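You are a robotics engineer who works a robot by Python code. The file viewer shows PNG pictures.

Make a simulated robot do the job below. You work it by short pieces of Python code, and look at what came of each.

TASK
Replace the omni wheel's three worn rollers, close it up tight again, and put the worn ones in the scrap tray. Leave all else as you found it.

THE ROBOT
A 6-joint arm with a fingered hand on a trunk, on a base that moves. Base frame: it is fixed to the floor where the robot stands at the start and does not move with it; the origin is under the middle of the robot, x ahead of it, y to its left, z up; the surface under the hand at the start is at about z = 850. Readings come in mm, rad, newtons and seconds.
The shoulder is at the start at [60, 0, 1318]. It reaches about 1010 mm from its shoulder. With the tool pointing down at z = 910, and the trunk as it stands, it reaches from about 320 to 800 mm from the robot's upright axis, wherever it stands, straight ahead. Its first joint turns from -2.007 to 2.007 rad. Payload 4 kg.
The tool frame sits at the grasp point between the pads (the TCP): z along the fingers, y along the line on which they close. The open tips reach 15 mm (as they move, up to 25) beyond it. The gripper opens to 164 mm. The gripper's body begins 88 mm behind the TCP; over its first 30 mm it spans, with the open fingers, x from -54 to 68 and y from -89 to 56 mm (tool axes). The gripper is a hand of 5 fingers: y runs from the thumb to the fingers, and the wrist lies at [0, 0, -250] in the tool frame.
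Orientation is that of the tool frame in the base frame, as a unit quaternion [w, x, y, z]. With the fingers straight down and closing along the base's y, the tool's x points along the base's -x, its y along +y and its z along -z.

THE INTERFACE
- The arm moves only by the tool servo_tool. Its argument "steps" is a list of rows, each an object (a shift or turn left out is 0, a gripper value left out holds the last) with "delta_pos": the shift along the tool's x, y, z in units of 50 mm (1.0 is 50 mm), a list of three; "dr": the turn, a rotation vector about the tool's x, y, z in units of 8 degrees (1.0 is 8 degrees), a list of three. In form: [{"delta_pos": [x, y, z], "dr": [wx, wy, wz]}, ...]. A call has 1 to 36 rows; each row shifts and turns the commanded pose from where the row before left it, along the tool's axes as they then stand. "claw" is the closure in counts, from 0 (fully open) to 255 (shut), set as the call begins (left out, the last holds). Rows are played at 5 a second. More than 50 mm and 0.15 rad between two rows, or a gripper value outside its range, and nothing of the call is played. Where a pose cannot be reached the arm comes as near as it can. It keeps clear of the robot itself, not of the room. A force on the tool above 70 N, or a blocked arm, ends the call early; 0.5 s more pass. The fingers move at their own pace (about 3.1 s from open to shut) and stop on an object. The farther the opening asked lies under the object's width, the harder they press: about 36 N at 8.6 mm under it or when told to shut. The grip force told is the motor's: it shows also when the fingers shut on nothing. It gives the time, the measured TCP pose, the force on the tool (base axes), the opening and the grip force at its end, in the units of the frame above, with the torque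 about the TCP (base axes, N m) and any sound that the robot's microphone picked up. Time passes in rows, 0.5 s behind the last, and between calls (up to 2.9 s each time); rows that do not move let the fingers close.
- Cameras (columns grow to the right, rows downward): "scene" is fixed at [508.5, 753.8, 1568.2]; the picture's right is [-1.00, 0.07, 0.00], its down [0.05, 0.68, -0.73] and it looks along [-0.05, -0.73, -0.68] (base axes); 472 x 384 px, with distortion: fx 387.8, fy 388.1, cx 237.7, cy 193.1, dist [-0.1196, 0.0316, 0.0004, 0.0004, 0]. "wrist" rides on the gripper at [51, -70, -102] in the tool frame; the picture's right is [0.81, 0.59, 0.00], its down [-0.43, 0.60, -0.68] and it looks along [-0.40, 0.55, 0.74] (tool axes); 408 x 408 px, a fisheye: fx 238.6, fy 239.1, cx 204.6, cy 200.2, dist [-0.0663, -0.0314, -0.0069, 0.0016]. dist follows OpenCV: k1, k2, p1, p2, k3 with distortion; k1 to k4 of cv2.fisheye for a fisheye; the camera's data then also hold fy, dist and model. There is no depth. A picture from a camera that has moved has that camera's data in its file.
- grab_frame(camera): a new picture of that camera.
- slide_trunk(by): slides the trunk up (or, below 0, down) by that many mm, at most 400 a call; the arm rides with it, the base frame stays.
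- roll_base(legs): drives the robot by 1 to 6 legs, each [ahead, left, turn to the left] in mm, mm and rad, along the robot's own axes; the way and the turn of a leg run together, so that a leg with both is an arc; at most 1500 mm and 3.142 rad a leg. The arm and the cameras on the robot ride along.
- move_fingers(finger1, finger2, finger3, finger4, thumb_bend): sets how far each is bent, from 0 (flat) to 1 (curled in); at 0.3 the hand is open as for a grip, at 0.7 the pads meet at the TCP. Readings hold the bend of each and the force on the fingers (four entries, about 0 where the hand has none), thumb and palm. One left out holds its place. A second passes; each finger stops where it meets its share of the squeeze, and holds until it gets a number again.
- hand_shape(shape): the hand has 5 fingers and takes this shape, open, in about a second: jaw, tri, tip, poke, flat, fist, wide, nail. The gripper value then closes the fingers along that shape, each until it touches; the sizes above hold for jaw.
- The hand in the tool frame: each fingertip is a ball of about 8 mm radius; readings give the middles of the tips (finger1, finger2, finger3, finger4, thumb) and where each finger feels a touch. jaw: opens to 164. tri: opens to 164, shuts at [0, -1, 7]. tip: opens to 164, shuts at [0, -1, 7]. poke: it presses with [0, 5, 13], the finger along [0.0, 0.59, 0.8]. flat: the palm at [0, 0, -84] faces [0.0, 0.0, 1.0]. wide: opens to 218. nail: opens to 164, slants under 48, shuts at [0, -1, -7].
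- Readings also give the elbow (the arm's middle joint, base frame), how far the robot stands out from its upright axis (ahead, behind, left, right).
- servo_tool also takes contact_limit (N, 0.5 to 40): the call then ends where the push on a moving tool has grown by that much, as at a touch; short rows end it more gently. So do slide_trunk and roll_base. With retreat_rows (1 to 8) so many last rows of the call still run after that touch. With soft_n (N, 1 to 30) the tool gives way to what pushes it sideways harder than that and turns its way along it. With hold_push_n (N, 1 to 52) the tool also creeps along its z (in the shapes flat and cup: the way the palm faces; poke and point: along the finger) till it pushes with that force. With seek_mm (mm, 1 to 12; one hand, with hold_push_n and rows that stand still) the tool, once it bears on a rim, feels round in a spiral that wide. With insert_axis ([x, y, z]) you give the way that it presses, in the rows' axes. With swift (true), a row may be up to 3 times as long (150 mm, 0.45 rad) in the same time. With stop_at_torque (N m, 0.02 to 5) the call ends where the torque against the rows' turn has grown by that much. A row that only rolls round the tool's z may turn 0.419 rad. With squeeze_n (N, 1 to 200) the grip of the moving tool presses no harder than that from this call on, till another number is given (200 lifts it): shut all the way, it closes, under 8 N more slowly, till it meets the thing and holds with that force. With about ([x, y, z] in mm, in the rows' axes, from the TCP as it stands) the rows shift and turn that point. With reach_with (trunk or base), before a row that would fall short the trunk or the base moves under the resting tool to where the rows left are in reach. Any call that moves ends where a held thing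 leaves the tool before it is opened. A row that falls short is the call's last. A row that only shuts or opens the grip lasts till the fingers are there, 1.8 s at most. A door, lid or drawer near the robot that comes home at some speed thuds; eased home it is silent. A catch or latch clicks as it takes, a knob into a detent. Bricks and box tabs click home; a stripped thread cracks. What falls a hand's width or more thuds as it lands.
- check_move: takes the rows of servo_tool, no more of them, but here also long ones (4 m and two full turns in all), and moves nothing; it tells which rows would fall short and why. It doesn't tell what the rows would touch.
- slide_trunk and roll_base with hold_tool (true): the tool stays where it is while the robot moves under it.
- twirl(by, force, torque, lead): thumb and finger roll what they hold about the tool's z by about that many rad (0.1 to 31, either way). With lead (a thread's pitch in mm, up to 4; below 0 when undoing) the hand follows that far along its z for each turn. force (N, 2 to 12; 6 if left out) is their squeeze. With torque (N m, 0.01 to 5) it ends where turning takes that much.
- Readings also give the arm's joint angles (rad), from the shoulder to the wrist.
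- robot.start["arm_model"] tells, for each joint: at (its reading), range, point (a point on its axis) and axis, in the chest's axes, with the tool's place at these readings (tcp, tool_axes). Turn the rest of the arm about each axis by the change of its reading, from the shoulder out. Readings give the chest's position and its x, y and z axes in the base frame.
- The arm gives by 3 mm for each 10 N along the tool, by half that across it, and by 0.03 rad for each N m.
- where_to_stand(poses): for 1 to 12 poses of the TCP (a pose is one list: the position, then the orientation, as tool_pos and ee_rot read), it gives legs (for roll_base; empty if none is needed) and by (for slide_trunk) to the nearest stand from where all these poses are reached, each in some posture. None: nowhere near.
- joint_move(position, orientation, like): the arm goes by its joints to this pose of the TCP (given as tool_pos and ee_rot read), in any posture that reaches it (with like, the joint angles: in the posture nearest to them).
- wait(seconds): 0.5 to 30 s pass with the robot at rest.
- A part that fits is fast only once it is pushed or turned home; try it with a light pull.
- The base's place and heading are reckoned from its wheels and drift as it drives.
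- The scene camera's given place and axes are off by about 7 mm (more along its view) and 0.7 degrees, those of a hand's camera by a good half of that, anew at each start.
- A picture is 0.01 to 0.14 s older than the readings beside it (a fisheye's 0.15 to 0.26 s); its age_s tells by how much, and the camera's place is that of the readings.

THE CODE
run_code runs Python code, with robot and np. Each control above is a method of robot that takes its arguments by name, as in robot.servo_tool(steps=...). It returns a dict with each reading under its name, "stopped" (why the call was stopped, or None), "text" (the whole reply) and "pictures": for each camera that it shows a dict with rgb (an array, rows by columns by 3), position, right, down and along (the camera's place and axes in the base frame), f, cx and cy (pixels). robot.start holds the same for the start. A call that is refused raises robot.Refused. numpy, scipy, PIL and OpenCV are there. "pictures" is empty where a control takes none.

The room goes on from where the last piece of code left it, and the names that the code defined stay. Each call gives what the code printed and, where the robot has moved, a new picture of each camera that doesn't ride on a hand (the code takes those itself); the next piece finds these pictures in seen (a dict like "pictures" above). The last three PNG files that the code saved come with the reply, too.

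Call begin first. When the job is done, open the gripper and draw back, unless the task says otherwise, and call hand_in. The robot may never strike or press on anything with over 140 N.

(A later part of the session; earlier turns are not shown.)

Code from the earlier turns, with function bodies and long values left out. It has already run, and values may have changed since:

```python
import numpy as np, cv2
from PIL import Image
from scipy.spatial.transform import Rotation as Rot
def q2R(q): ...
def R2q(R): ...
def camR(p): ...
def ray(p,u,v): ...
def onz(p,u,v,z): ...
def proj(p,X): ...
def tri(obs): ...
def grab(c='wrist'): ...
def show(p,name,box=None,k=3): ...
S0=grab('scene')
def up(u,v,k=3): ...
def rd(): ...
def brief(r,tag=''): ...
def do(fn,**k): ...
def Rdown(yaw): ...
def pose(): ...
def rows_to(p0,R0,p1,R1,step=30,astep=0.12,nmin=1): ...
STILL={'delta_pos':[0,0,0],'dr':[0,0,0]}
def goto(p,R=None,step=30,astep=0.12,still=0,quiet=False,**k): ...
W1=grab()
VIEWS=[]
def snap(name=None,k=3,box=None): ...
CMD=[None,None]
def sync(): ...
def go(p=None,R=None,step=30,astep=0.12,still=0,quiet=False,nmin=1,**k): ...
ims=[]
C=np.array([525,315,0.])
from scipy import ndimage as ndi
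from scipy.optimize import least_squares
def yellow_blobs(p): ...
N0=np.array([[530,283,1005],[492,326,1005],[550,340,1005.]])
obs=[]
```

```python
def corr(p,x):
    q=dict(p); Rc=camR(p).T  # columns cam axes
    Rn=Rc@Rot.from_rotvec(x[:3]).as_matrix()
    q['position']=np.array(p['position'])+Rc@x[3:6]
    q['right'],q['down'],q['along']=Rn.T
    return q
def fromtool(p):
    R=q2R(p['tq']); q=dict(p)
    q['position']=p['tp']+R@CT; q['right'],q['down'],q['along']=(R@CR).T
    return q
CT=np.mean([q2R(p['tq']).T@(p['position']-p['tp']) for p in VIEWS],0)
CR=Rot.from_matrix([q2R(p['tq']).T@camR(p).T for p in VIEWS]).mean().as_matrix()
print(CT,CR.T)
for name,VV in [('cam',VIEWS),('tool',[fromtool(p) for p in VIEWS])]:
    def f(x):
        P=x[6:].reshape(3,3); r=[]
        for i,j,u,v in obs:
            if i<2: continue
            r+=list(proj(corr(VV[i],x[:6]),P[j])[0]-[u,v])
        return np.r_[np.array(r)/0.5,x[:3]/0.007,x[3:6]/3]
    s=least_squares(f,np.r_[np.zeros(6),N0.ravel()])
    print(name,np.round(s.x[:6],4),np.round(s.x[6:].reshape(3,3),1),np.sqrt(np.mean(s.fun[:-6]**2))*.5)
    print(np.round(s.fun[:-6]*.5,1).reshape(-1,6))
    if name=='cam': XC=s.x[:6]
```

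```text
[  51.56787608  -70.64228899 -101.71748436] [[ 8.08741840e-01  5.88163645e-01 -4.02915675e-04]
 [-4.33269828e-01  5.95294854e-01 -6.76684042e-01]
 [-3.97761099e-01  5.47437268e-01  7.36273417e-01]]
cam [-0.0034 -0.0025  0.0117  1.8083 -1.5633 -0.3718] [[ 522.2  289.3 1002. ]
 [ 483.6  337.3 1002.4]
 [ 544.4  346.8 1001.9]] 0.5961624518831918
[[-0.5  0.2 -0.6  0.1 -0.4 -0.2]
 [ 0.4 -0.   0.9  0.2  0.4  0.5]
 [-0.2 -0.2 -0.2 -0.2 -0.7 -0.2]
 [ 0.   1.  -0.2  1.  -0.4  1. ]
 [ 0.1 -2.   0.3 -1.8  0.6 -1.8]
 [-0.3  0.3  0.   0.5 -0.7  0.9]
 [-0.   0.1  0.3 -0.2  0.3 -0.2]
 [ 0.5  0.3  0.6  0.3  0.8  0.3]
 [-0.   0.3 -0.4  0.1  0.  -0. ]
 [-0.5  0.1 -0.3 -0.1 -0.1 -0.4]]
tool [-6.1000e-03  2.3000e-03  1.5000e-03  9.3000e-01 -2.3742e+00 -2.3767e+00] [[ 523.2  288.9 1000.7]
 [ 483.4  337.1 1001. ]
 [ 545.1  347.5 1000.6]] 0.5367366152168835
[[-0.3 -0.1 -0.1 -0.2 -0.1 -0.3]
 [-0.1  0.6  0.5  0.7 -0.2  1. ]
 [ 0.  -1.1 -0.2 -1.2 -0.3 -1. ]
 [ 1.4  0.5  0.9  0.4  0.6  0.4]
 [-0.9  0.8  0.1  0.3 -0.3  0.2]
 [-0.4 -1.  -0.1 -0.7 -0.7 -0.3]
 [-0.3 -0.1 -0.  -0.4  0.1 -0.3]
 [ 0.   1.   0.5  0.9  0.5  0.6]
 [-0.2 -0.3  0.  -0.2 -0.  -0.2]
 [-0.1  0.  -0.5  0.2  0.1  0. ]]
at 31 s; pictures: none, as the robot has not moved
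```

```python
def avgcam(p):
    q=fromtool(p); q['position']=(q['position']+p['position'])/2
    Rm=Rot.from_matrix([camR(p).T,camR(q).T]).mean().as_matrix(); q['right'],q['down'],q['along']=Rm.T
    return q
VV=[avgcam(p) for p in VIEWS]
def f(x):
    P=x[6:].reshape(3,3); r=[]
    for i,j,u,v in obs:
        if i<2: continue
        r+=list(proj(corr(VV[i],x[:6]),P[j])[0]-[u,v])
    return np.r_[np.array(r)/0.5,x[:3]/0.007,x[3:6]/3]
s=least_squares(f,np.r_[np.zeros(6),N0.ravel()]); XC=s.x[:6]; NUT=s.x[6:].reshape(3,3)
print(np.round(XC,4),np.round(NUT,1),np.sqrt(np.mean(s.fun[:-6]**2))*.5, NUT.mean(0))
def cam(p): return corr(avgcam(p),XC) if p['model']=='fisheye' else p
def ortho(p,c,z,half=100,res=0.25,raw=False):
    # picture: right = +x? we use right=-y, up=+x (as the robot sees it)
    q=p if raw else cam(p)
    n=int(2*half/res); a=(np.arange(n)+.5)*res-half
    U,V=np.meshgrid(a,a); X=np.c_[(c[0]-V).ravel(),(c[1]-U).ravel(),np.full(n*n,z)]
    uv=proj(q,X).astype(np.float32).reshape(n,n,2)
    return cv2.remap(p['rgb'],uv[...,0],uv[...,1],cv2.INTER_CUBIC)
def grid(im,c,half,res,step=10):
    im=im.copy()
    for x in np.arange(np.ceil((c[0]-half)/step)*step,c[0]+half,step):
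        v=int(round((c[0]+half-x)/res-.5)); cv2.line(im,(0,v),(8,v),(255,255,255),1); cv2.putText(im,'%d'%x,(10,v+4),0,0.35,(255,255,255),1)
        for y in np.arange(np.ceil((c[1]-half)/step)*step,c[1]+half,step):
            u=int(round((c[1]+half-y)/res-.5)); cv2.circle(im,(u,v),1,(0,255,0),-1)
    for y in np.arange(np.ceil((c[1]-half)/step)*step,c[1]+half,step):
        u=int(round((c[1]+half-y)/res-.5)); cv2.line(im,(u,0),(u,8),(255,255,255),1); cv2.putText(im,'%d'%y,(u-10,20),0,0.35,(255,255,255),1)
    return im
WC=NUT.mean(0)[:2]
def sharp(z):
    st=np.array([ortho(VIEWS[i],WC,z,100,1.0).astype(float) for i in range(2,12)])
    b=(st[...,2]-st[...,0]>25).astype(float)
    a=np.arange(200)-99.5; rr=np.hypot(*np.meshgrid(a,a))
    return b.var(0)[(rr>60)&(rr<95)].mean()
print([(z,round(sharp(z),4)) for z in range(976,1000,2)])
```

```text
[-4.8000e-03 -1.0000e-04  6.6000e-03  1.3577e+00 -1.9068e+00 -1.3088e+00] [[ 522.7  289.1 1001.5]
 [ 483.6  337.2 1001.8]
 [ 544.8  347.1 1001.4]] 0.41448044851819504 [ 517.00473059  324.47965286 1001.56956141]
[(976, np.float64(0.0879)), (978, np.float64(0.0756)), (980, np.float64(0.0629)), (982, np.float64(0.0504)), (984, np.float64(0.0371)), (986, np.float64(0.0244)), (988, np.float64(0.0252)), (990, np.float64(0.0381)), (992, np.float64(0.0533)), (994, np.float64(0.0681)), (996, np.float64(0.0817)), (998, np.float64(0.0938))]
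at 31 s; pictures: none, as the robot has not moved
```

```python
st=np.array([ortho(VIEWS[i],WC,987,100,0.2) for i in range(2,12)])
COVER0=np.median(st,0).astype(np.uint8)
Image.fromarray(grid(COVER0,WC,100,0.2)).save('o.png')
st=np.array([ortho(VIEWS[i],WC,1001.5,60,0.12) for i in range(2,12)])
Image.fromarray(grid(np.median(st,0).astype(np.uint8),WC,60,0.12)).save('o2.png')
show(VIEWS[5],'w.png',(110,40,320,250),5)
```

```text
at 31 s; pictures: o.png, o2.png, w.png
```

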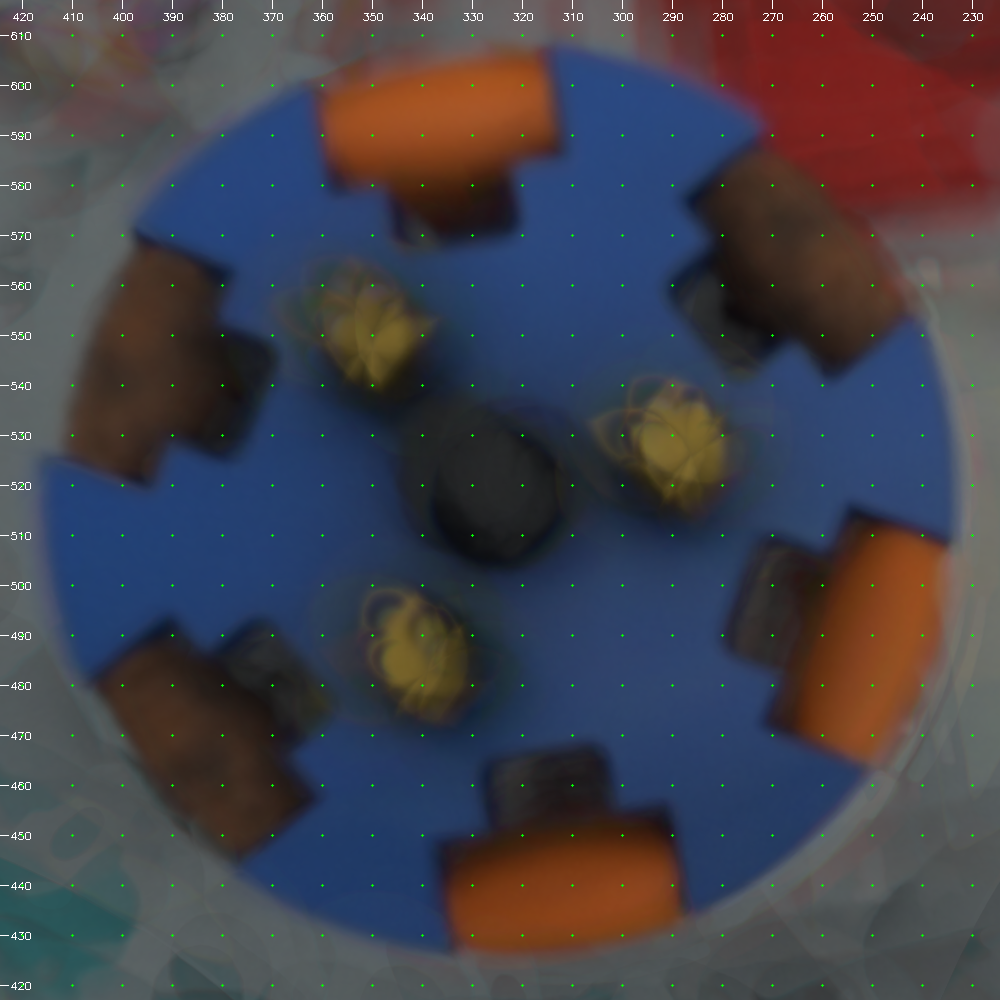

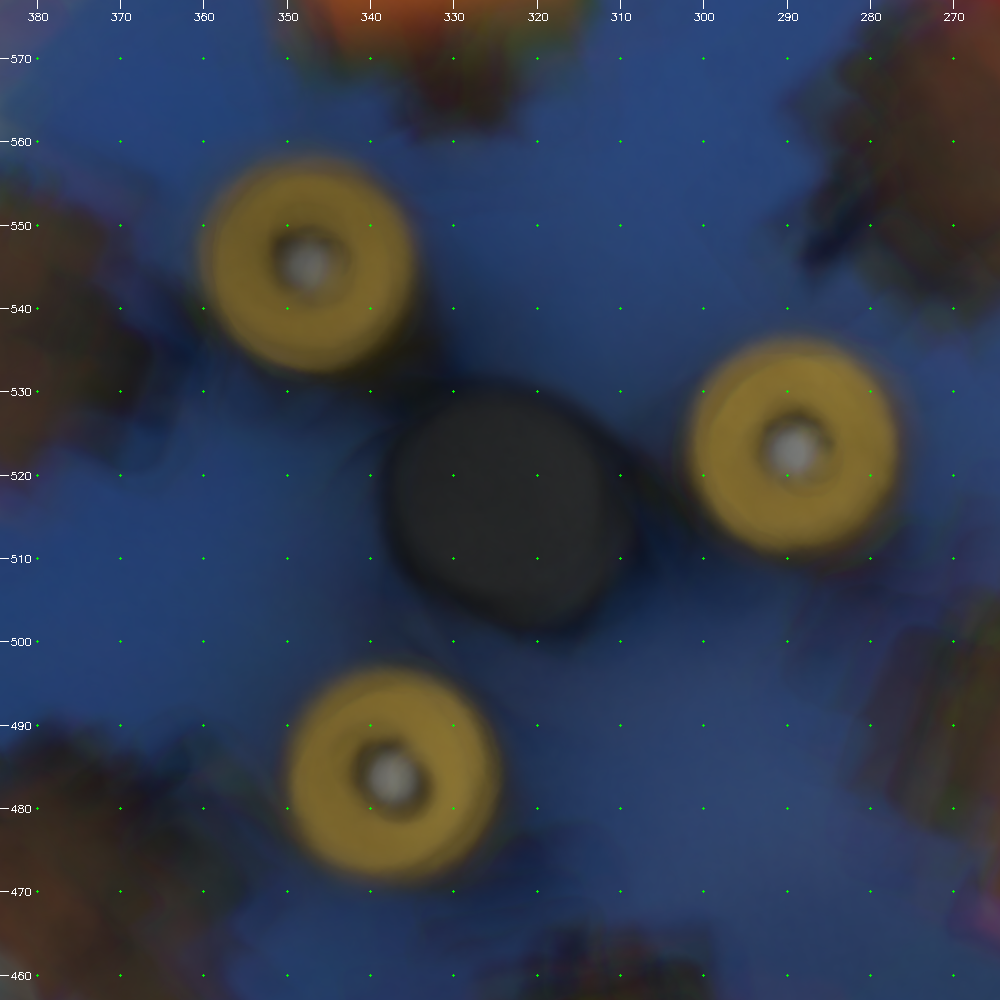

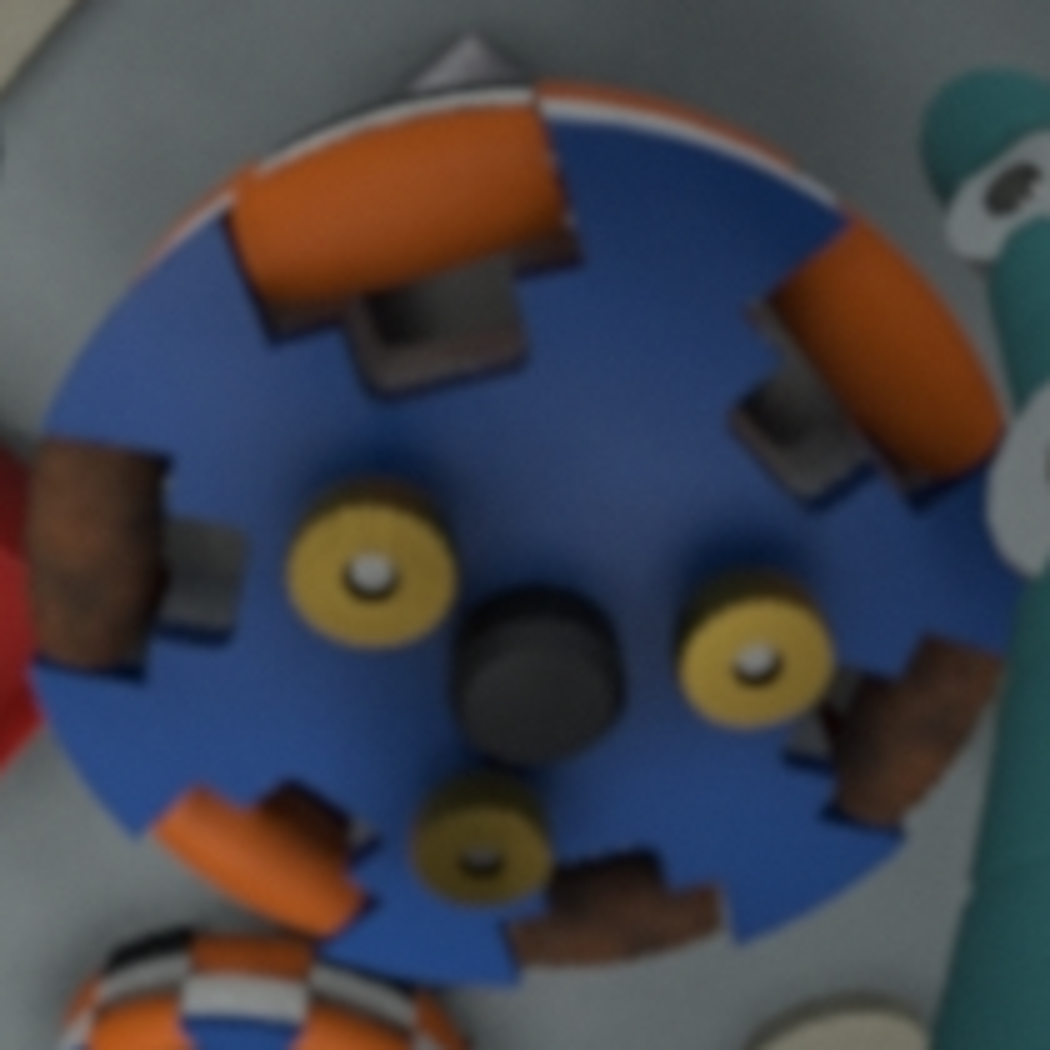

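```python
go([500,300,1120],0)
ims=[]
for sh in ['tip','nail','tri']:
    r=do('hand_shape',shape=sh); print(sh,r['gripper_width'],r['fingertips'],r['bend'])
    for c in [150,190,215,235]:
        r=do('servo_tool',steps=[STILL]*8,claw=c); print('  ',c,r['gripper_width'],r['fingertips'],r['bend'])
        if c==190:
            ims.append(grab()['rgb']); s_=grab('scene')['rgb']; ims.append(cv2.resize(s_[70:240,150:320],(408,408),interpolation=cv2.INTER_CUBIC))
Image.fromarray(np.vstack([np.hstack(ims[0::2]),np.hstack(ims[1::2])])).save('m.png')
```

```text
cmd [ 500.  300. 1120.] t 32.7 pos [ 499.4  297.9 1122.2] yaw 0.1 zax [ 0.004  0.002 -1.   ] F [ 0.4  0.6 -0.5] M [ 0.02 -0.02 -0.01] w 163.9 g 0.0 ff [0.0, 0.0, 0.0, 0.1, 0.0, 0.0] stop None 
tip 163.9 [[109.2, -34.5, -7.2], [53.2, 72.9, 7.4], [-52.8, 72.5, 7.2], [-109.1, -35.3, -6.9], [-0.2, -89.7, 6.8]] [0.08, 0.3, 0.3, 0.08, 0.27]
   150 68.5 [[112.8, -36.6, -10.7], [23.5, 34.7, 5.6], [-25.7, 33.9, 6.7], [-113.2, -37.0, -10.8], [0.6, -41.9, 6.4]] [0.0, 0.54, 0.54, 0.0, 0.54]
   190 42.6 [[112.3, -35.7, -10.4], [17.0, 23.4, 6.1], [-16.9, 24.4, 6.3], [-111.8, -36.0, -10.5], [-0.7, -28.5, 6.0]] [0.0, 0.6, 0.6, 0.0, 0.59]
   215 25.1 [[112.8, -37.6, -11.6], [11.5, 17.1, 6.3], [-11.2, 16.6, 7.6], [-113.1, -36.9, -10.6], [-0.1, -20.9, 7.1]] [0.0, 0.64, 0.64, 0.0, 0.64]
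   235 11.8 [[112.9, -36.3, -11.0], [8.2, 10.8, 7.6], [-8.0, 11.5, 7.1], [-112.6, -35.8, -10.0], [0.0, -13.7, 7.0]] [0.0, 0.67, 0.67, 0.0, 0.67]
nail 157.0 [[112.9, -36.3, -11.0], [51.9, 71.5, 7.1], [-51.9, 71.0, 7.9], [-112.6, -35.8, -10.0], [-0.6, -89.3, 6.6]] [0.0, 0.31, 0.31, 0.0, 0.32]
   150 68.0 [[113.1, -36.3, -11.0], [24.6, 34.4, 4.0], [-24.9, 34.0, 3.9], [-112.9, -37.1, -11.1], [0.1, -41.6, 4.4]] [0.0, 0.54, 0.54, 0.0, 0.51]
   190 40.6 [[112.8, -36.8, -10.4], [17.1, 22.9, -8.8], [-17.7, 22.9, -7.2], [-112.9, -37.1, -11.1], [0.2, -28.6, -7.1]] [0.0, 0.65, 0.65, 0.0, 0.54]
   215 26.1 [[112.9, -37.5, -11.3], [12.6, 15.8, -7.9], [-11.3, 16.7, -6.8], [-111.1, -36.0, -8.9], [-0.1, -20.2, -7.5]] [0.0, 0.7, 0.7, 0.0, 0.58]
   235 12.7 [[112.9, -37.5, -11.3], [8.3, 10.9, -8.3], [-9.2, 10.9, -6.8], [-111.1, -36.0, -8.9], [0.3, -13.6, -7.9]] [0.0, 0.73, 0.73, 0.0, 0.61]
tri 158.8 [[112.9, -37.5, -11.3], [51.3, 69.9, 7.9], [-50.6, 70.2, 7.7], [-111.1, -36.0, -8.9], [0.4, -89.2, 7.1]] [0.0, 0.31, 0.31, 0.0, 0.31]
   150 67.8 [[112.2, -36.0, -9.9], [25.3, 34.1, 5.4], [-23.5, 34.1, 6.3], [-111.1, -36.0, -8.9], [0.2, -41.3, 7.0]] [0.0, 0.54, 0.54, 0.0, 0.53]
   190 41.3 [[112.7, -36.7, -9.9], [17.1, 23.4, 6.4], [-17.1, 22.9, 7.1], [-112.6, -36.6, -10.9], [0.0, -28.4, 6.5]] [0.0, 0.6, 0.6, 0.0, 0.6]
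   215 24.3 [[112.6, -36.4, -10.8], [12.0, 16.7, 6.8], [-12.1, 15.7, 7.1], [-113.0, -35.7, -11.2], [0.4, -21.7, 7.2]] [0.0, 0.64, 0.64, 0.0, 0.64]
   235 12.5 [[113.5, -36.9, -10.8], [8.5, 11.0, 6.0], [-8.0, 10.5, 5.0], [-112.7, -37.0, -11.0], [0.6, -14.8, 7.5]] [0.0, 0.67, 0.67, 0.0, 0.67]
at 69 s; pictures: scene, m.png
```

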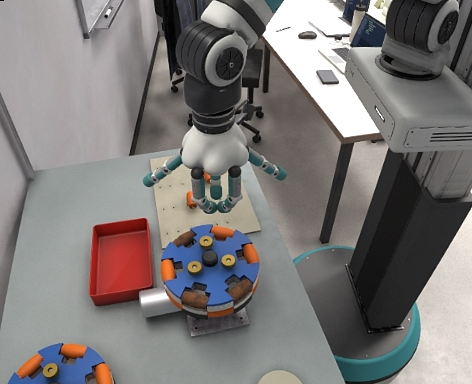

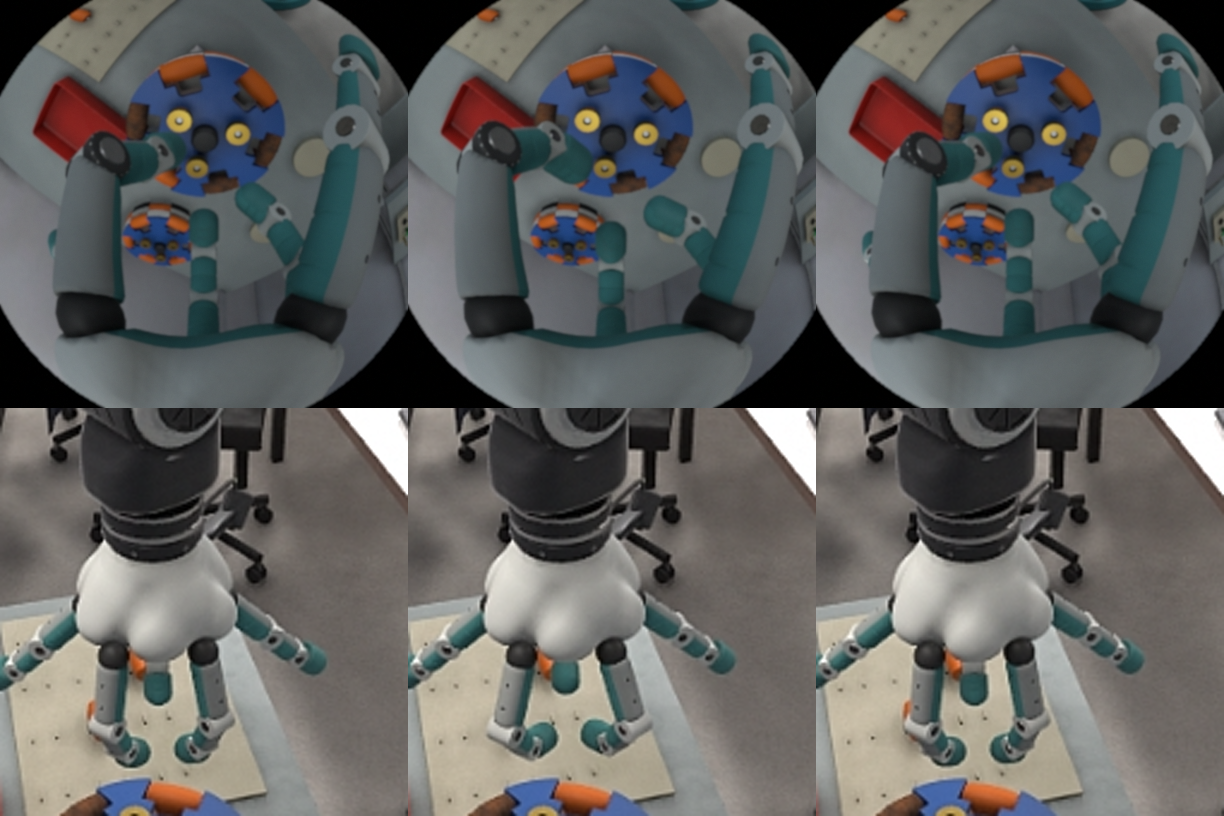

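```python
do('hand_shape',shape='jaw')
i0=len(VIEWS)
for P,yaw in [([470,30,1080],0),([500,-40,980],0),([480,-130,950],0),([520,0,950],0),([560,-30,960],-90),([520,-100,950],-90),([540,0,960],-180)]:
    go(P,yaw); snap()
BV=list(range(i0,len(VIEWS)))
go([540,0,1100],-90)
Image.fromarray(np.vstack([np.hstack([VIEWS[i]['rgb'] for i in BV[1:4]]),np.hstack([VIEWS[i]['rgb'] for i in BV[4:7]])])).save('m.png')
Image.fromarray(grid(ortho(VIEWS[1],[530,520],853,250,0.5),[530,520],250,0.5,25)).save('o.png')
```

```text
cmd [ 470.   30. 1080.] t 72.1 pos [ 469.2   27.8 1080.3] yaw -0.1 zax [ 0.004  0.006 -1.   ] F [ 0.7 -0.8  1. ] M [ 0.   -0.02 -0.01] w 163.1 g 0.0 ff [0.0, 0.1, 0.0, 0.1, 0.0, 0.0] stop None 
cmd [500. -40. 980.] t 74.0 pos [501.2 -41.8 980.7] yaw -0.1 zax [ 0.     0.004 -1.   ] F [ 0.3  0.2 -1. ] M [ 0.02  0.03 -0.01] w 163.1 g 0.1 ff [0.0, 0.0, 0.1, 0.0, 0.0, 0.0] stop None 
cmd [ 480. -130.  950.] t 75.8 pos [ 481.2 -131.9  950.4] yaw -0.1 zax [ 0.002  0.004 -1.   ] F [-0.1  0.  -0.3] M [-0.02  0.   -0.01] w 163.1 g 0.0 ff [0.0, 0.0, 0.0, 0.0, 0.0, 0.0] stop None 
cmd [520.   0. 950.] t 77.6 pos [520.   -2.2 950.2] yaw -0.1 zax [ 0.002 -0.    -1.   ] F [0.3 0.5 0.4] M [-0.03  0.   -0.02] w 163.1 g 0.1 ff [0.1, 0.0, 0.0, 0.0, 0.0, 0.0] stop None 
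cmd [560. -30. 960.] t 81.3 pos [561.3 -32.  961.8] yaw -90.2 zax [ 0.003 -0.    -1.   ] F [ 0.6 -0.8 -0.1] M [ 0.02  0.   -0.04] w 163.1 g 0.0 ff [0.1, 0.0, 0.0, 0.0, 0.1, 0.0] stop None 
cmd [ 520. -100.  950.] t 83.0 pos [ 519.5 -101.7  951.6] yaw -89.9 zax [ 0.003  0.    -1.   ] F [-0.7  0.8  0.5] M [ 0.02  0.06 -0.01] w 163.1 g 0.1 ff [0.0, 0.0, 0.1, 0.0, 0.1, 0.1] stop None 
cmd [540.   0. 960.] t 86.9 pos [540.9  -2.8 961.1] yaw 179.9 zax [ 0.006 -0.    -1.   ] F [ 0.   0.6 -0.8] M [-0.01  0.04  0.03] w 163.1 g 0.0 ff [0.1, 0.0, 0.1, 0.1, 0.0, 0.1] stop None 
cmd [ 540.    0. 1100.] t 90.7 pos [ 538.6   -2.5 1103.9] yaw -89.8 zax [ 0.008  0.    -1.   ] F [0.3 0.3 0.3] M [0.   0.02 0.03] w 163.1 g 0.2 ff [0.0, 0.0, 0.0, 0.0, 0.1, 0.0] stop None
at 91 s; pictures: scene, m.png, o.png
```

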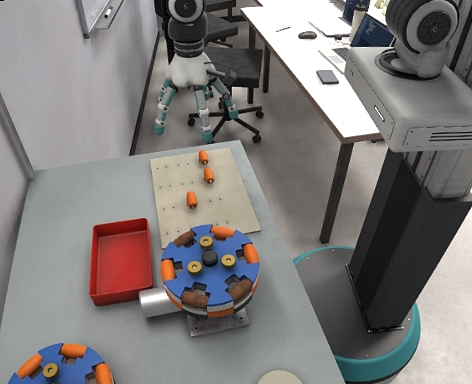

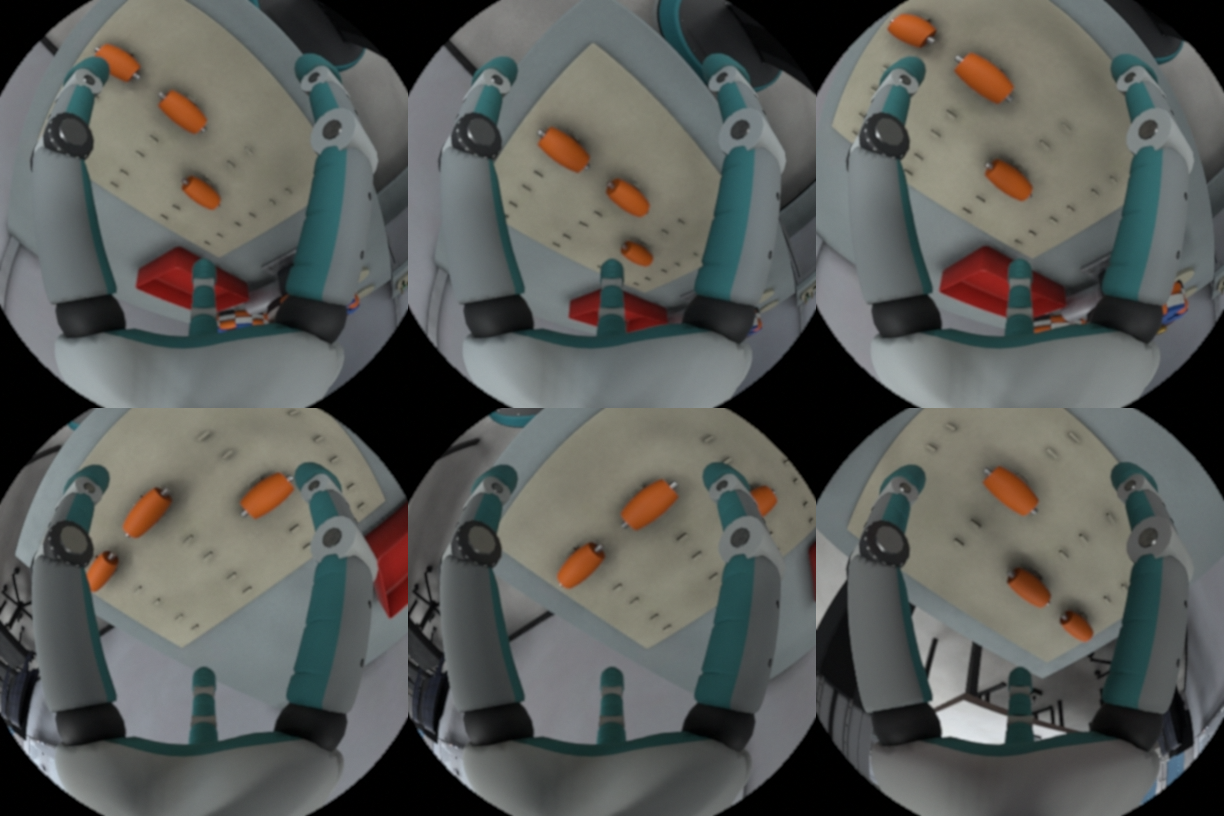

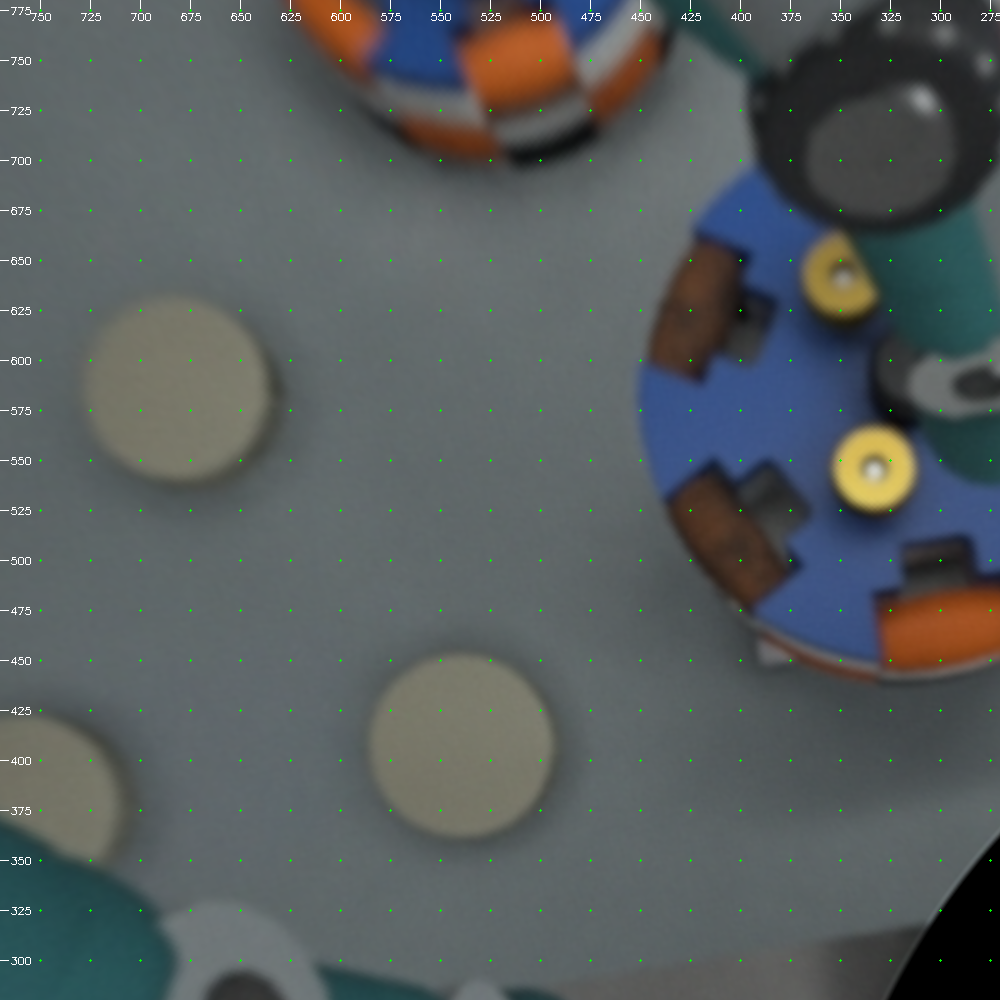

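```python
def blend(r,g=0.35):
    p=np.array(r['tool_pos'],float); R=q2R(r['ee_rot'])
    CMD[0]=CMD[0]+g*(p-CMD[0])
    CMD[1]=CMD[1]@Rot.from_rotvec(g*Rot.from_matrix(CMD[1].T@R).as_rotvec()).as_matrix()
def mv(p=None,R=None,g=0.35,**k):
    r=go(p,R,**k)
    if not r['stopped'] and g: blend(r,g)
    return r
CMD[0]=CMD[0]+[-0.8,-2.2,3]; CMD[1]=Rot.from_rotvec([0.001,-0.004,0]).as_matrix()@CMD[1]
do('hand_shape',shape='tip')
mv([500,300,1090],-3,claw=200)
nb=NUT[1]
mv([nb[0],nb[1],1050],-3)
mv([nb[0],nb[1],1030],-3)
mv([nb[0],nb[1],1022],-3)
r=rd(); print(r['fingertips'])
p=snap()
def mark(p,pts,name,box=(100,80,310,290),k=5,circ=[]):
    q=cam(p); im=np.array(Image.fromarray(p['rgb']).crop(box).resize(((box[2]-box[0])*k,(box[3]-box[1])*k),Image.BICUBIC))
    def T(X): 
        uv=proj(q,X); return (uv-[box[0],box[1]]+.5)*k-.5
    for X in pts:
        u,v=T(X)[0]; cv2.drawMarker(im,(int(round(u)),int(round(v))),(255,0,0),0,12,1)
    for c,rr,nrm in circ:
        nrm=np.array(nrm,float) if nrm is not None else np.array(c)-q['position']; nrm/=np.linalg.norm(nrm)
        a=np.cross(nrm,[0.3,0.9,0.1]); a/=np.linalg.norm(a); b=np.cross(nrm,a)
        t=np.linspace(0,2*np.pi,40); uv=T(np.array(c)+rr*(np.outer(np.cos(t),a)+np.outer(np.sin(t),b)))
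        for u,v in uv: cv2.circle(im,(int(round(u)),int(round(v))),1,(0,255,0),-1)
    if name: Image.fromarray(im).save(name)
    return im
def tips_base(r=None):
    r=r or rd(); return np.array(r['tool_pos'])+np.array(r['fingertips'])@q2R(r['ee_rot']).T
tb=tips_base()
mark(p,list(NUT),'w.png',circ=[(n,13,[0,0,1]) for n in NUT]+[(tb[i],8,None) for i in (1,2,4)])
show(grab('scene'),'s.png',(150,180,280,320),7)
```

```text
cmd [ 500.  300. 1090.] t 94.7 pos [ 500.5  298.1 1089. ] yaw -2.9 zax [ 0.002  0.002 -1.   ] F [ 0.6  0.1 -0.3] M [-0.01 -0.01  0.03] w 35.3 g 0.1 ff [0.0, 0.1, 0.0, 0.0, 0.0, 0.1] stop None 
cmd [ 483.6  337.2 1050. ] t 95.6 pos [ 483.8  337.8 1050.2] yaw -3.0 zax [ 0.002 -0.    -1.   ] F [0.  0.4 0.8] M [-0.01 -0.03 -0.02] w 35.3 g 0.1 ff [0.0, 0.1, 0.1, 0.0, 0.0, 0.1] stop None 
cmd [ 483.6  337.2 1030. ] t 96.3 pos [ 484.7  337.8 1030.7] yaw -3.0 zax [ 0.002  0.002 -1.   ] F [-0.3  0.1 -0.1] M [0.01 0.01 0.01] w 35.3 g 0.2 ff [0.0, 0.0, 0.1, 0.0, 0.1, 0.1] stop None 
cmd [ 483.6  337.2 1022. ] t 97.0 pos [ 484.7  337.2 1021.1] yaw -3.0 zax [-0.002 -0.002 -1.   ] F [0.9 0.1 0.8] M [-0.05  0.03  0.01] w 35.3 g 0.1 ff [0.0, 0.1, 0.1, 0.1, 0.1, 0.0] stop None 
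[[112.9, -36.4, -11.2], [15.1, 21.2, 6.8], [-15.5, 21.2, 6.9], [-111.5, -36.4, -8.4], [0.4, -25.5, 5.6]]
at 97 s; pictures: scene, w.png, s.png
```

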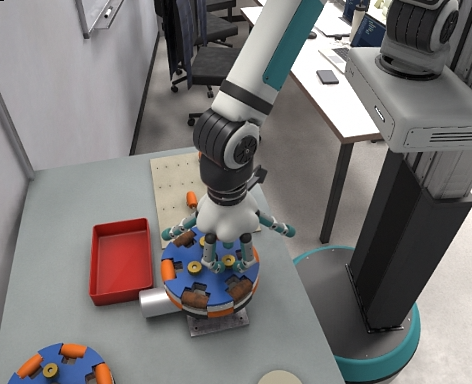

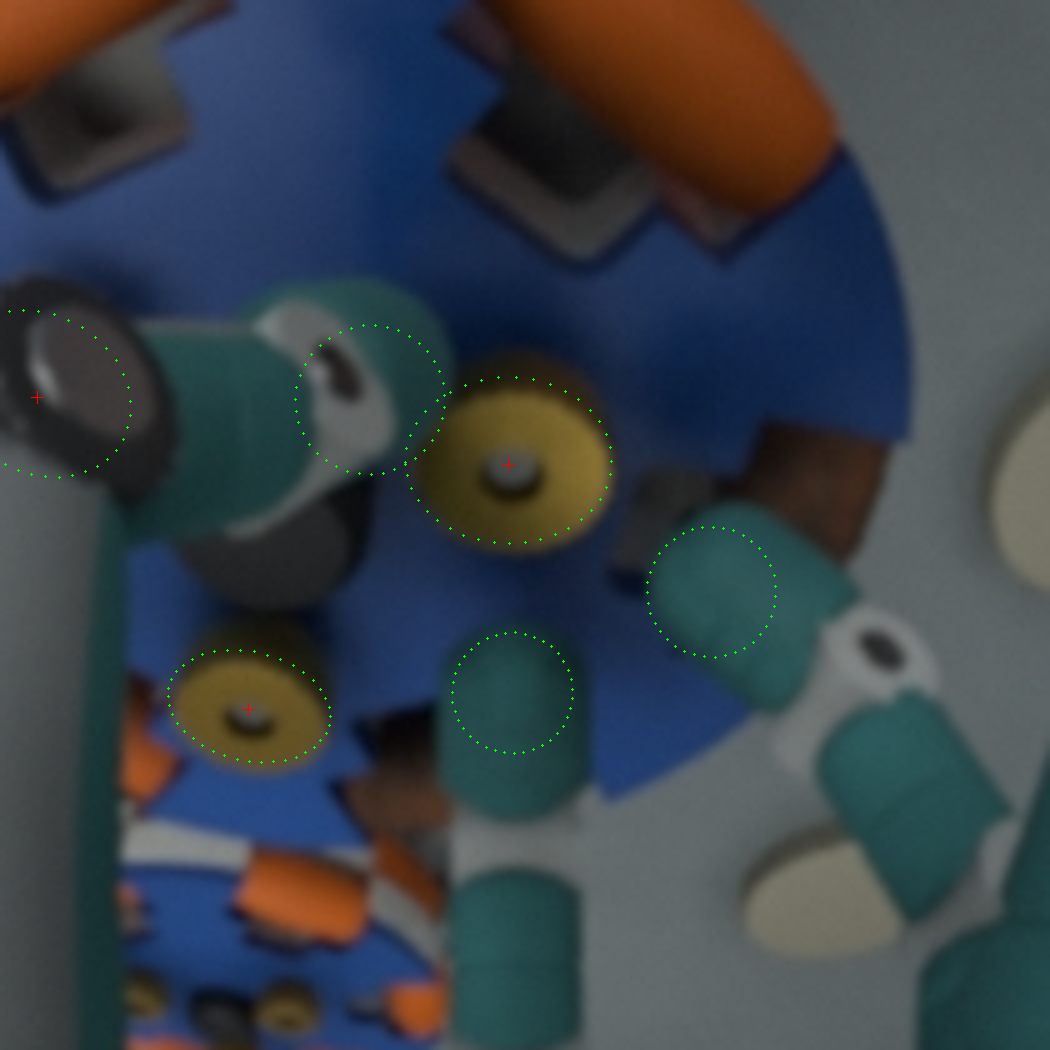

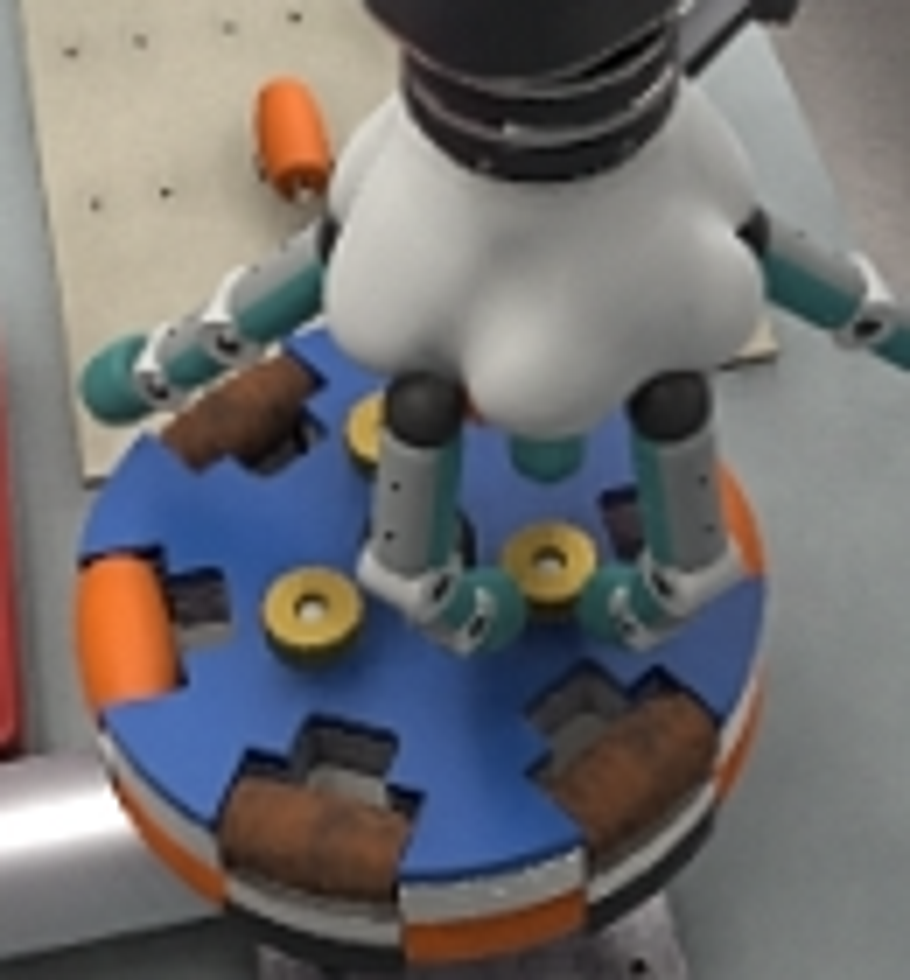

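```python
r=go([nb[0],nb[1],1008],-3,step=3,contact_limit=3)
if not r['stopped']:
    r=go([nb[0],nb[1],997],-3,step=1,contact_limit=2.5)
print(r['text'])
p=snap(); tb=tips_base()
mark(p,list(NUT),'w.png',circ=[(n,13,[0,0,1]) for n in NUT]+[(tb[i],8,None) for i in (1,2,4)])
brief(rd())
```

```text
cmd [ 483.6  337.2 1008. ] t 98.8 pos [ 483.4  339.1 1006.6] yaw -3.0 zax [-0.002 -0.002 -1.   ] F [ 0.2  0.6 -0.8] M [ 0.02 -0.01  0.  ] w 35.3 g 0.0 ff [0.1, 0.0, 0.0, 0.0, 0.0, 0.1] stop None 
cmd [483.6 337.2 997. ] t 101.2 pos [ 483.1  339.3 1002.5] yaw -3.1 zax [ 0.004  0.002 -1.   ] F [-0.2  1.8 11.3] M [-0.07  0.01 -0.03] w 37.7 g 0.1 ff [0.0, 0.7, 1.4, 0.0, 0.7, 0.1] stop None 
time: 101.2
tool_pos: [483.1, 339.3, 1002.5]
ee_rot: [0.002, 0.027, 1.0, 0.001]
contact_force: [-0.2, 1.8, 11.3]
moment: [-0.07, 0.01, -0.03]
gripper_width: 37.7
grip_force: 0.1
shape: tip
bend: [0.0, 0.61, 0.61, 0.0, 0.61]
finger forces: [0.0, 0.7, 1.4, 0.0, 0.7, 0.1]
fingertips: [[112.9, -36.4, -11.2], [15.1, 21.2, 6.8], [-14.6, 20.4, 5.4], [-111.5, -36.4, -8.4], [-0.3, -25.0, 5.6]]
touch: [-, [15.7, 19.0, 15.8], [-13.9, 19.8, 15.3], -, [-0.3, -27.3, 15.4]]
joint angles: [-0.674, 0.737, 0.0, 1.759, 0.003, 0.641, -0.845]
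elbow: [269.9, 164.8, 1552.6]
joints allow a turn about the tool's z of: [3.84, -2.094]
trunk travel left (down, up): [-846.0, 144.0]
robot x, y, heading: [1.9, -1.4, -0.002]
stands out: [605.0, 308.0, 402.0, 308.0]
chest position: [-0.1, 2.6, 1317.8]
chest axes: [[1.0, 0.0001, -0.0002], [-0.0001, 1.0, -0.0016], [0.0002, 0.0016, 1.0]]
 t 101.7 pos [ 483.1  339.5 1002.5] yaw -3.1 zax [ 0.002  0.002 -1.   ] F [-2.7  0.4 21.8] M [ 0.07 -0.07 -0.11] w 37.7 g 0.1 ff [0.1, 0.0, 0.0, 0.0, 0.0, 0.1] stop None
at 102 s; pictures: scene, w.png
```

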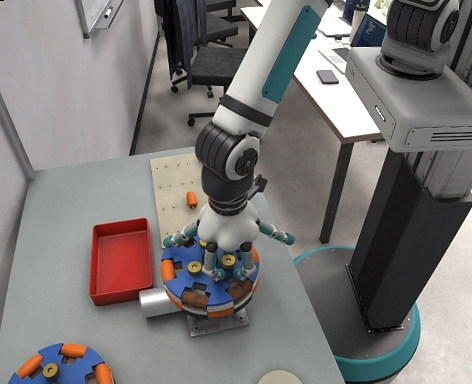

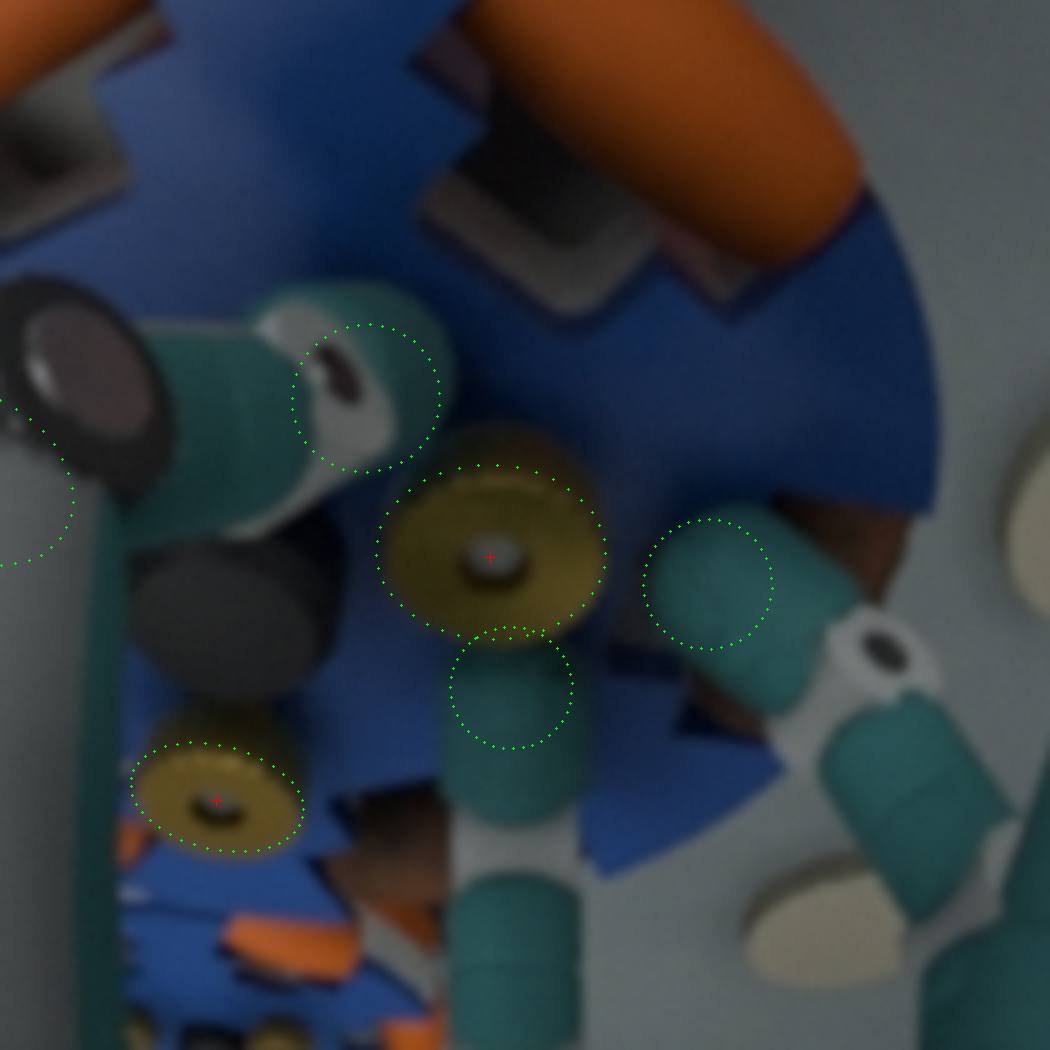

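```python
r=go([nb[0],nb[1]-1,1006],-3,step=5,still=3)
r=do('wait',seconds=1); brief(r)
r=go(still=8,claw=255,squeeze_n=8); print(r['text'])
r=do('wait',seconds=1); brief(r)
```

```text
cmd [ 483.6  336.2 1006. ] t 102.8 pos [ 482.2  337.5 1005.8] yaw -3.0 zax [-0.002 -0.002 -1.   ] F [ 0.   0.7 -0.4] M [0.01 0.03 0.01] w 36.0 g 0.1 ff [0.1, 0.0, 0.0, 0.1, 0.0, 0.0] stop None 
 t 103.8 pos [ 482.3  337.7 1006. ] yaw -3.0 zax [-0.002  0.    -1.   ] F [-0.1 -0.3  0. ] M [ 0.03 -0.01 -0.02] w 36.0 g 0.1 ff [0.0, 0.0, 0.0, 0.1, 0.0, 0.0] stop None 
cmd [ 483.6  336.2 1006. ] t 106.8 pos [ 482.4  337.9 1005.9] yaw -3.0 zax [-0.002  0.    -1.   ] F [0.5 0.3 0. ] M [ 0.01 -0.03  0.03] w 21.8 g 6.7 ff [0.1, 3.1, 4.2, 0.0, 4.7, 0.1] stop None 
time: 106.8
tool_pos: [482.4, 337.9, 1005.9]
ee_rot: [-0.001, 0.026, 1.0, 0.0]
contact_force: [0.5, 0.3, 0.0]
mean force: [0.35, 0.82, 0.02]
moment: [0.01, -0.03, 0.03]
gripper_width: 21.8
grip_force: 6.7
shape: tip
bend: [0.25, 0.65, 0.64, 0.25, 0.64]
finger forces: [0.1, 3.1, 4.2, 0.0, 4.7, 0.1]
fingertips: [[92.1, -29.8, 3.7], [10.2, 14.7, 6.2], [-12.3, 16.0, 7.2], [-91.2, -29.9, 5.0], [-0.9, -18.2, 6.0]]
touch: [-, [6.8, 9.6, 6.8], [-8.8, 11.3, 7.3], -, [0.2, -12.0, 6.4]]
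joint angles: [-0.672, 0.726, 0.0, 1.77, 0.002, 0.644, -0.848]
elbow: [267.8, 163.0, 1553.2]
joints allow a turn about the tool's z of: [3.84, -2.094]
trunk travel left (down, up): [-846.0, 144.0]
robot x, y, heading: [1.9, -1.4, -0.002]
stands out: [583.0, 308.0, 399.0, 308.0]
chest position: [2.1, 3.1, 1318.7]
chest axes: [[1.0, 0.0, -0.0014], [0.0, 1.0, -0.0024], [0.0014, 0.0024, 1.0]]
 t 107.8 pos [ 482.5  337.8 1005.8] yaw -3.0 zax [-0.002  0.    -1.   ] F [ 0.9  0.4 -0.2] M [ 0.02  0.01 -0.01] w 21.8 g 7.2 ff [0.0, 3.4, 4.7, 0.0, 5.7, 0.0] stop None
at 108 s; pictures: scene
```

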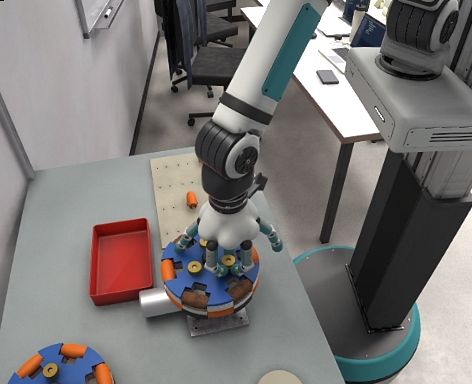

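```python
def fing(r=None):
    r=r or rd(); print('   bend',r['bend'],'tips',r['fingertips'],'touch',r.get('touch'))
r=go(still=4,claw=203); fing()
r=go([484.8,336.2,1006],-3,still=2); fing()
r=go(still=6,claw=235,squeeze_n=25); fing()
r=do('wait',seconds=2); brief(r); fing()
```

```text
cmd [ 483.6  336.2 1006. ] t 110.1 pos [ 482.3  337.7 1005.9] yaw -3.0 zax [-0.002  0.    -1.   ] F [-0.4  0.5  0.2] M [0.03 0.04 0.  ] w 33.0 g 0.1 ff [0.0, 0.1, 0.0, 0.0, 0.1, 0.0] stop None 
   bend [0.0, 0.62, 0.61, 0.0, 0.62] tips [[111.8, -36.2, -9.0], [14.2, 19.7, 7.5], [-15.4, 19.8, 7.0], [-110.0, -36.2, -9.8], [0.5, -24.6, 6.0]] touch None
cmd [ 484.8  336.2 1006. ] t 110.8 pos [ 482.7  337.5 1005.3] yaw -3.0 zax [-0.002  0.    -1.   ] F [-0.4 -0.4  1.2] M [-0.02  0.   -0.03] w 33.0 g 0.0 ff [0.0, 0.0, 0.0, 0.0, 0.0, 0.0] stop None 
   bend [0.0, 0.62, 0.61, 0.0, 0.62] tips [[111.8, -36.2, -9.0], [14.2, 19.7, 7.5], [-15.4, 19.8, 7.0], [-111.1, -36.2, -8.9], [0.5, -24.6, 6.0]] touch None
cmd [ 484.8  336.2 1006. ] t 113.3 pos [ 483.   337.6 1004.4] yaw -3.2 zax [-0.002 -0.002 -1.   ] F [ 0.1 -0.3 -0.5] M [-0.04  0.06 -0.04] w 20.2 g 25.0 ff [0.0, 13.1, 13.9, 0.1, 22.8, 0.1] stop None 
   bend [0.22, 0.66, 0.66, 0.24, 0.65] tips [[94.8, -31.7, 3.3], [9.6, 14.2, 5.8], [-10.0, 13.6, 6.0], [-92.1, -30.4, 3.1], [0.2, -16.0, 5.1]] touch [None, [8.0, 10.1, 6.2], [-6.8, 10.4, 6.0], None, [0.0, -12.5, 5.1]]
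 t 115.3 pos [ 483.   337.6 1004.4] yaw -3.2 zax [-0.002 -0.002 -1.   ] F [ 0.4 -1.4  0.8] M [-0.01  0.01 -0.01] w 20.2 g 24.9 ff [0.1, 13.2, 13.8, 0.0, 23.1, 0.0] stop None 
   bend [0.27, 0.66, 0.66, 0.26, 0.65] tips [[89.1, -29.3, 4.3], [9.6, 14.2, 5.8], [-10.0, 13.6, 6.0], [-90.1, -29.8, 4.5], [0.2, -16.0, 5.1]] touch [None, [8.1, 10.1, 5.8], [-7.7, 10.7, 5.2], None, [-0.5, -13.3, 4.6]]
at 115 s; pictures: scene
```

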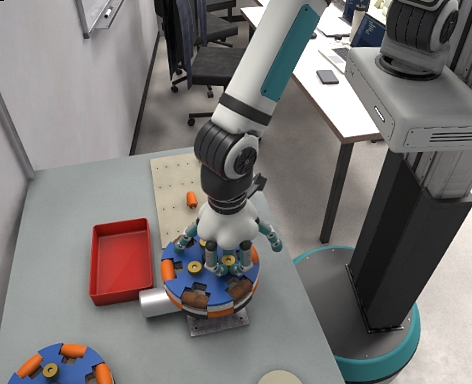

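```python
r=do('wait',seconds=2); brief(r); fing()
r=do('move_fingers',finger1=0,finger4=0); brief(r); fing()
r=do('wait',seconds=2); brief(r); fing()
```

```text
t 117.3 pos [ 483.1  337.5 1004.3] yaw -3.2 zax [-0.002  0.    -1.   ] F [ 0.  -0.6  0.4] M [ 0.02 -0.01 -0.01] w 20.9 g 25.2 ff [0.0, 14.0, 14.0, 0.0, 23.9, 0.0] stop None 
   bend [0.27, 0.66, 0.66, 0.26, 0.65] tips [[89.1, -29.0, 4.6], [9.6, 14.2, 5.8], [-8.8, 14.7, 6.7], [-90.1, -29.8, 4.5], [0.2, -16.0, 5.1]] touch [None, [7.4, 9.9, 5.7], [-7.1, 10.8, 6.4], None, [-0.5, -12.6, 4.9]]
 t 118.2 pos [ 483.   337.4 1004.3] yaw -3.2 zax [-0.002  0.    -1.   ] F [ 0.9 -1.5  0.1] M [0.   0.03 0.  ] w 97.7 g 25.2 ff [0.1, 13.2, 14.2, 0.0, 23.6, 0.0] stop None 
   bend [0.08, 0.66, 0.66, 0.1, 0.65] tips [[109.9, -36.1, -9.2], [9.2, 14.4, 6.0], [-8.8, 14.7, 6.7], [-108.3, -34.9, -8.5], [0.2, -16.0, 5.1]] touch [None, [7.9, 10.5, 5.8], [-7.3, 10.6, 6.0], None, [0.1, -11.8, 4.6]]
 t 120.2 pos [ 483.   337.5 1004.3] yaw -3.0 zax [ 0.  0. -1.] F [-0.3 -1.1 -0.5] M [ 0.01  0.01 -0.01] w 99.8 g 25.8 ff [0.0, 13.2, 14.0, 0.1, 23.6, 0.0] stop None 
   bend [0.0, 0.66, 0.66, 0.1, 0.65] tips [[111.6, -36.2, -11.5], [9.2, 14.4, 6.0], [-8.8, 14.7, 6.7], [-109.1, -35.2, -8.6], [0.2, -16.0, 5.1]] touch [None, [8.9, 10.0, 6.8], [-7.3, 11.5, 6.3], None, [-0.7, -11.9, 5.0]]
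at 120 s; pictures: scene
```

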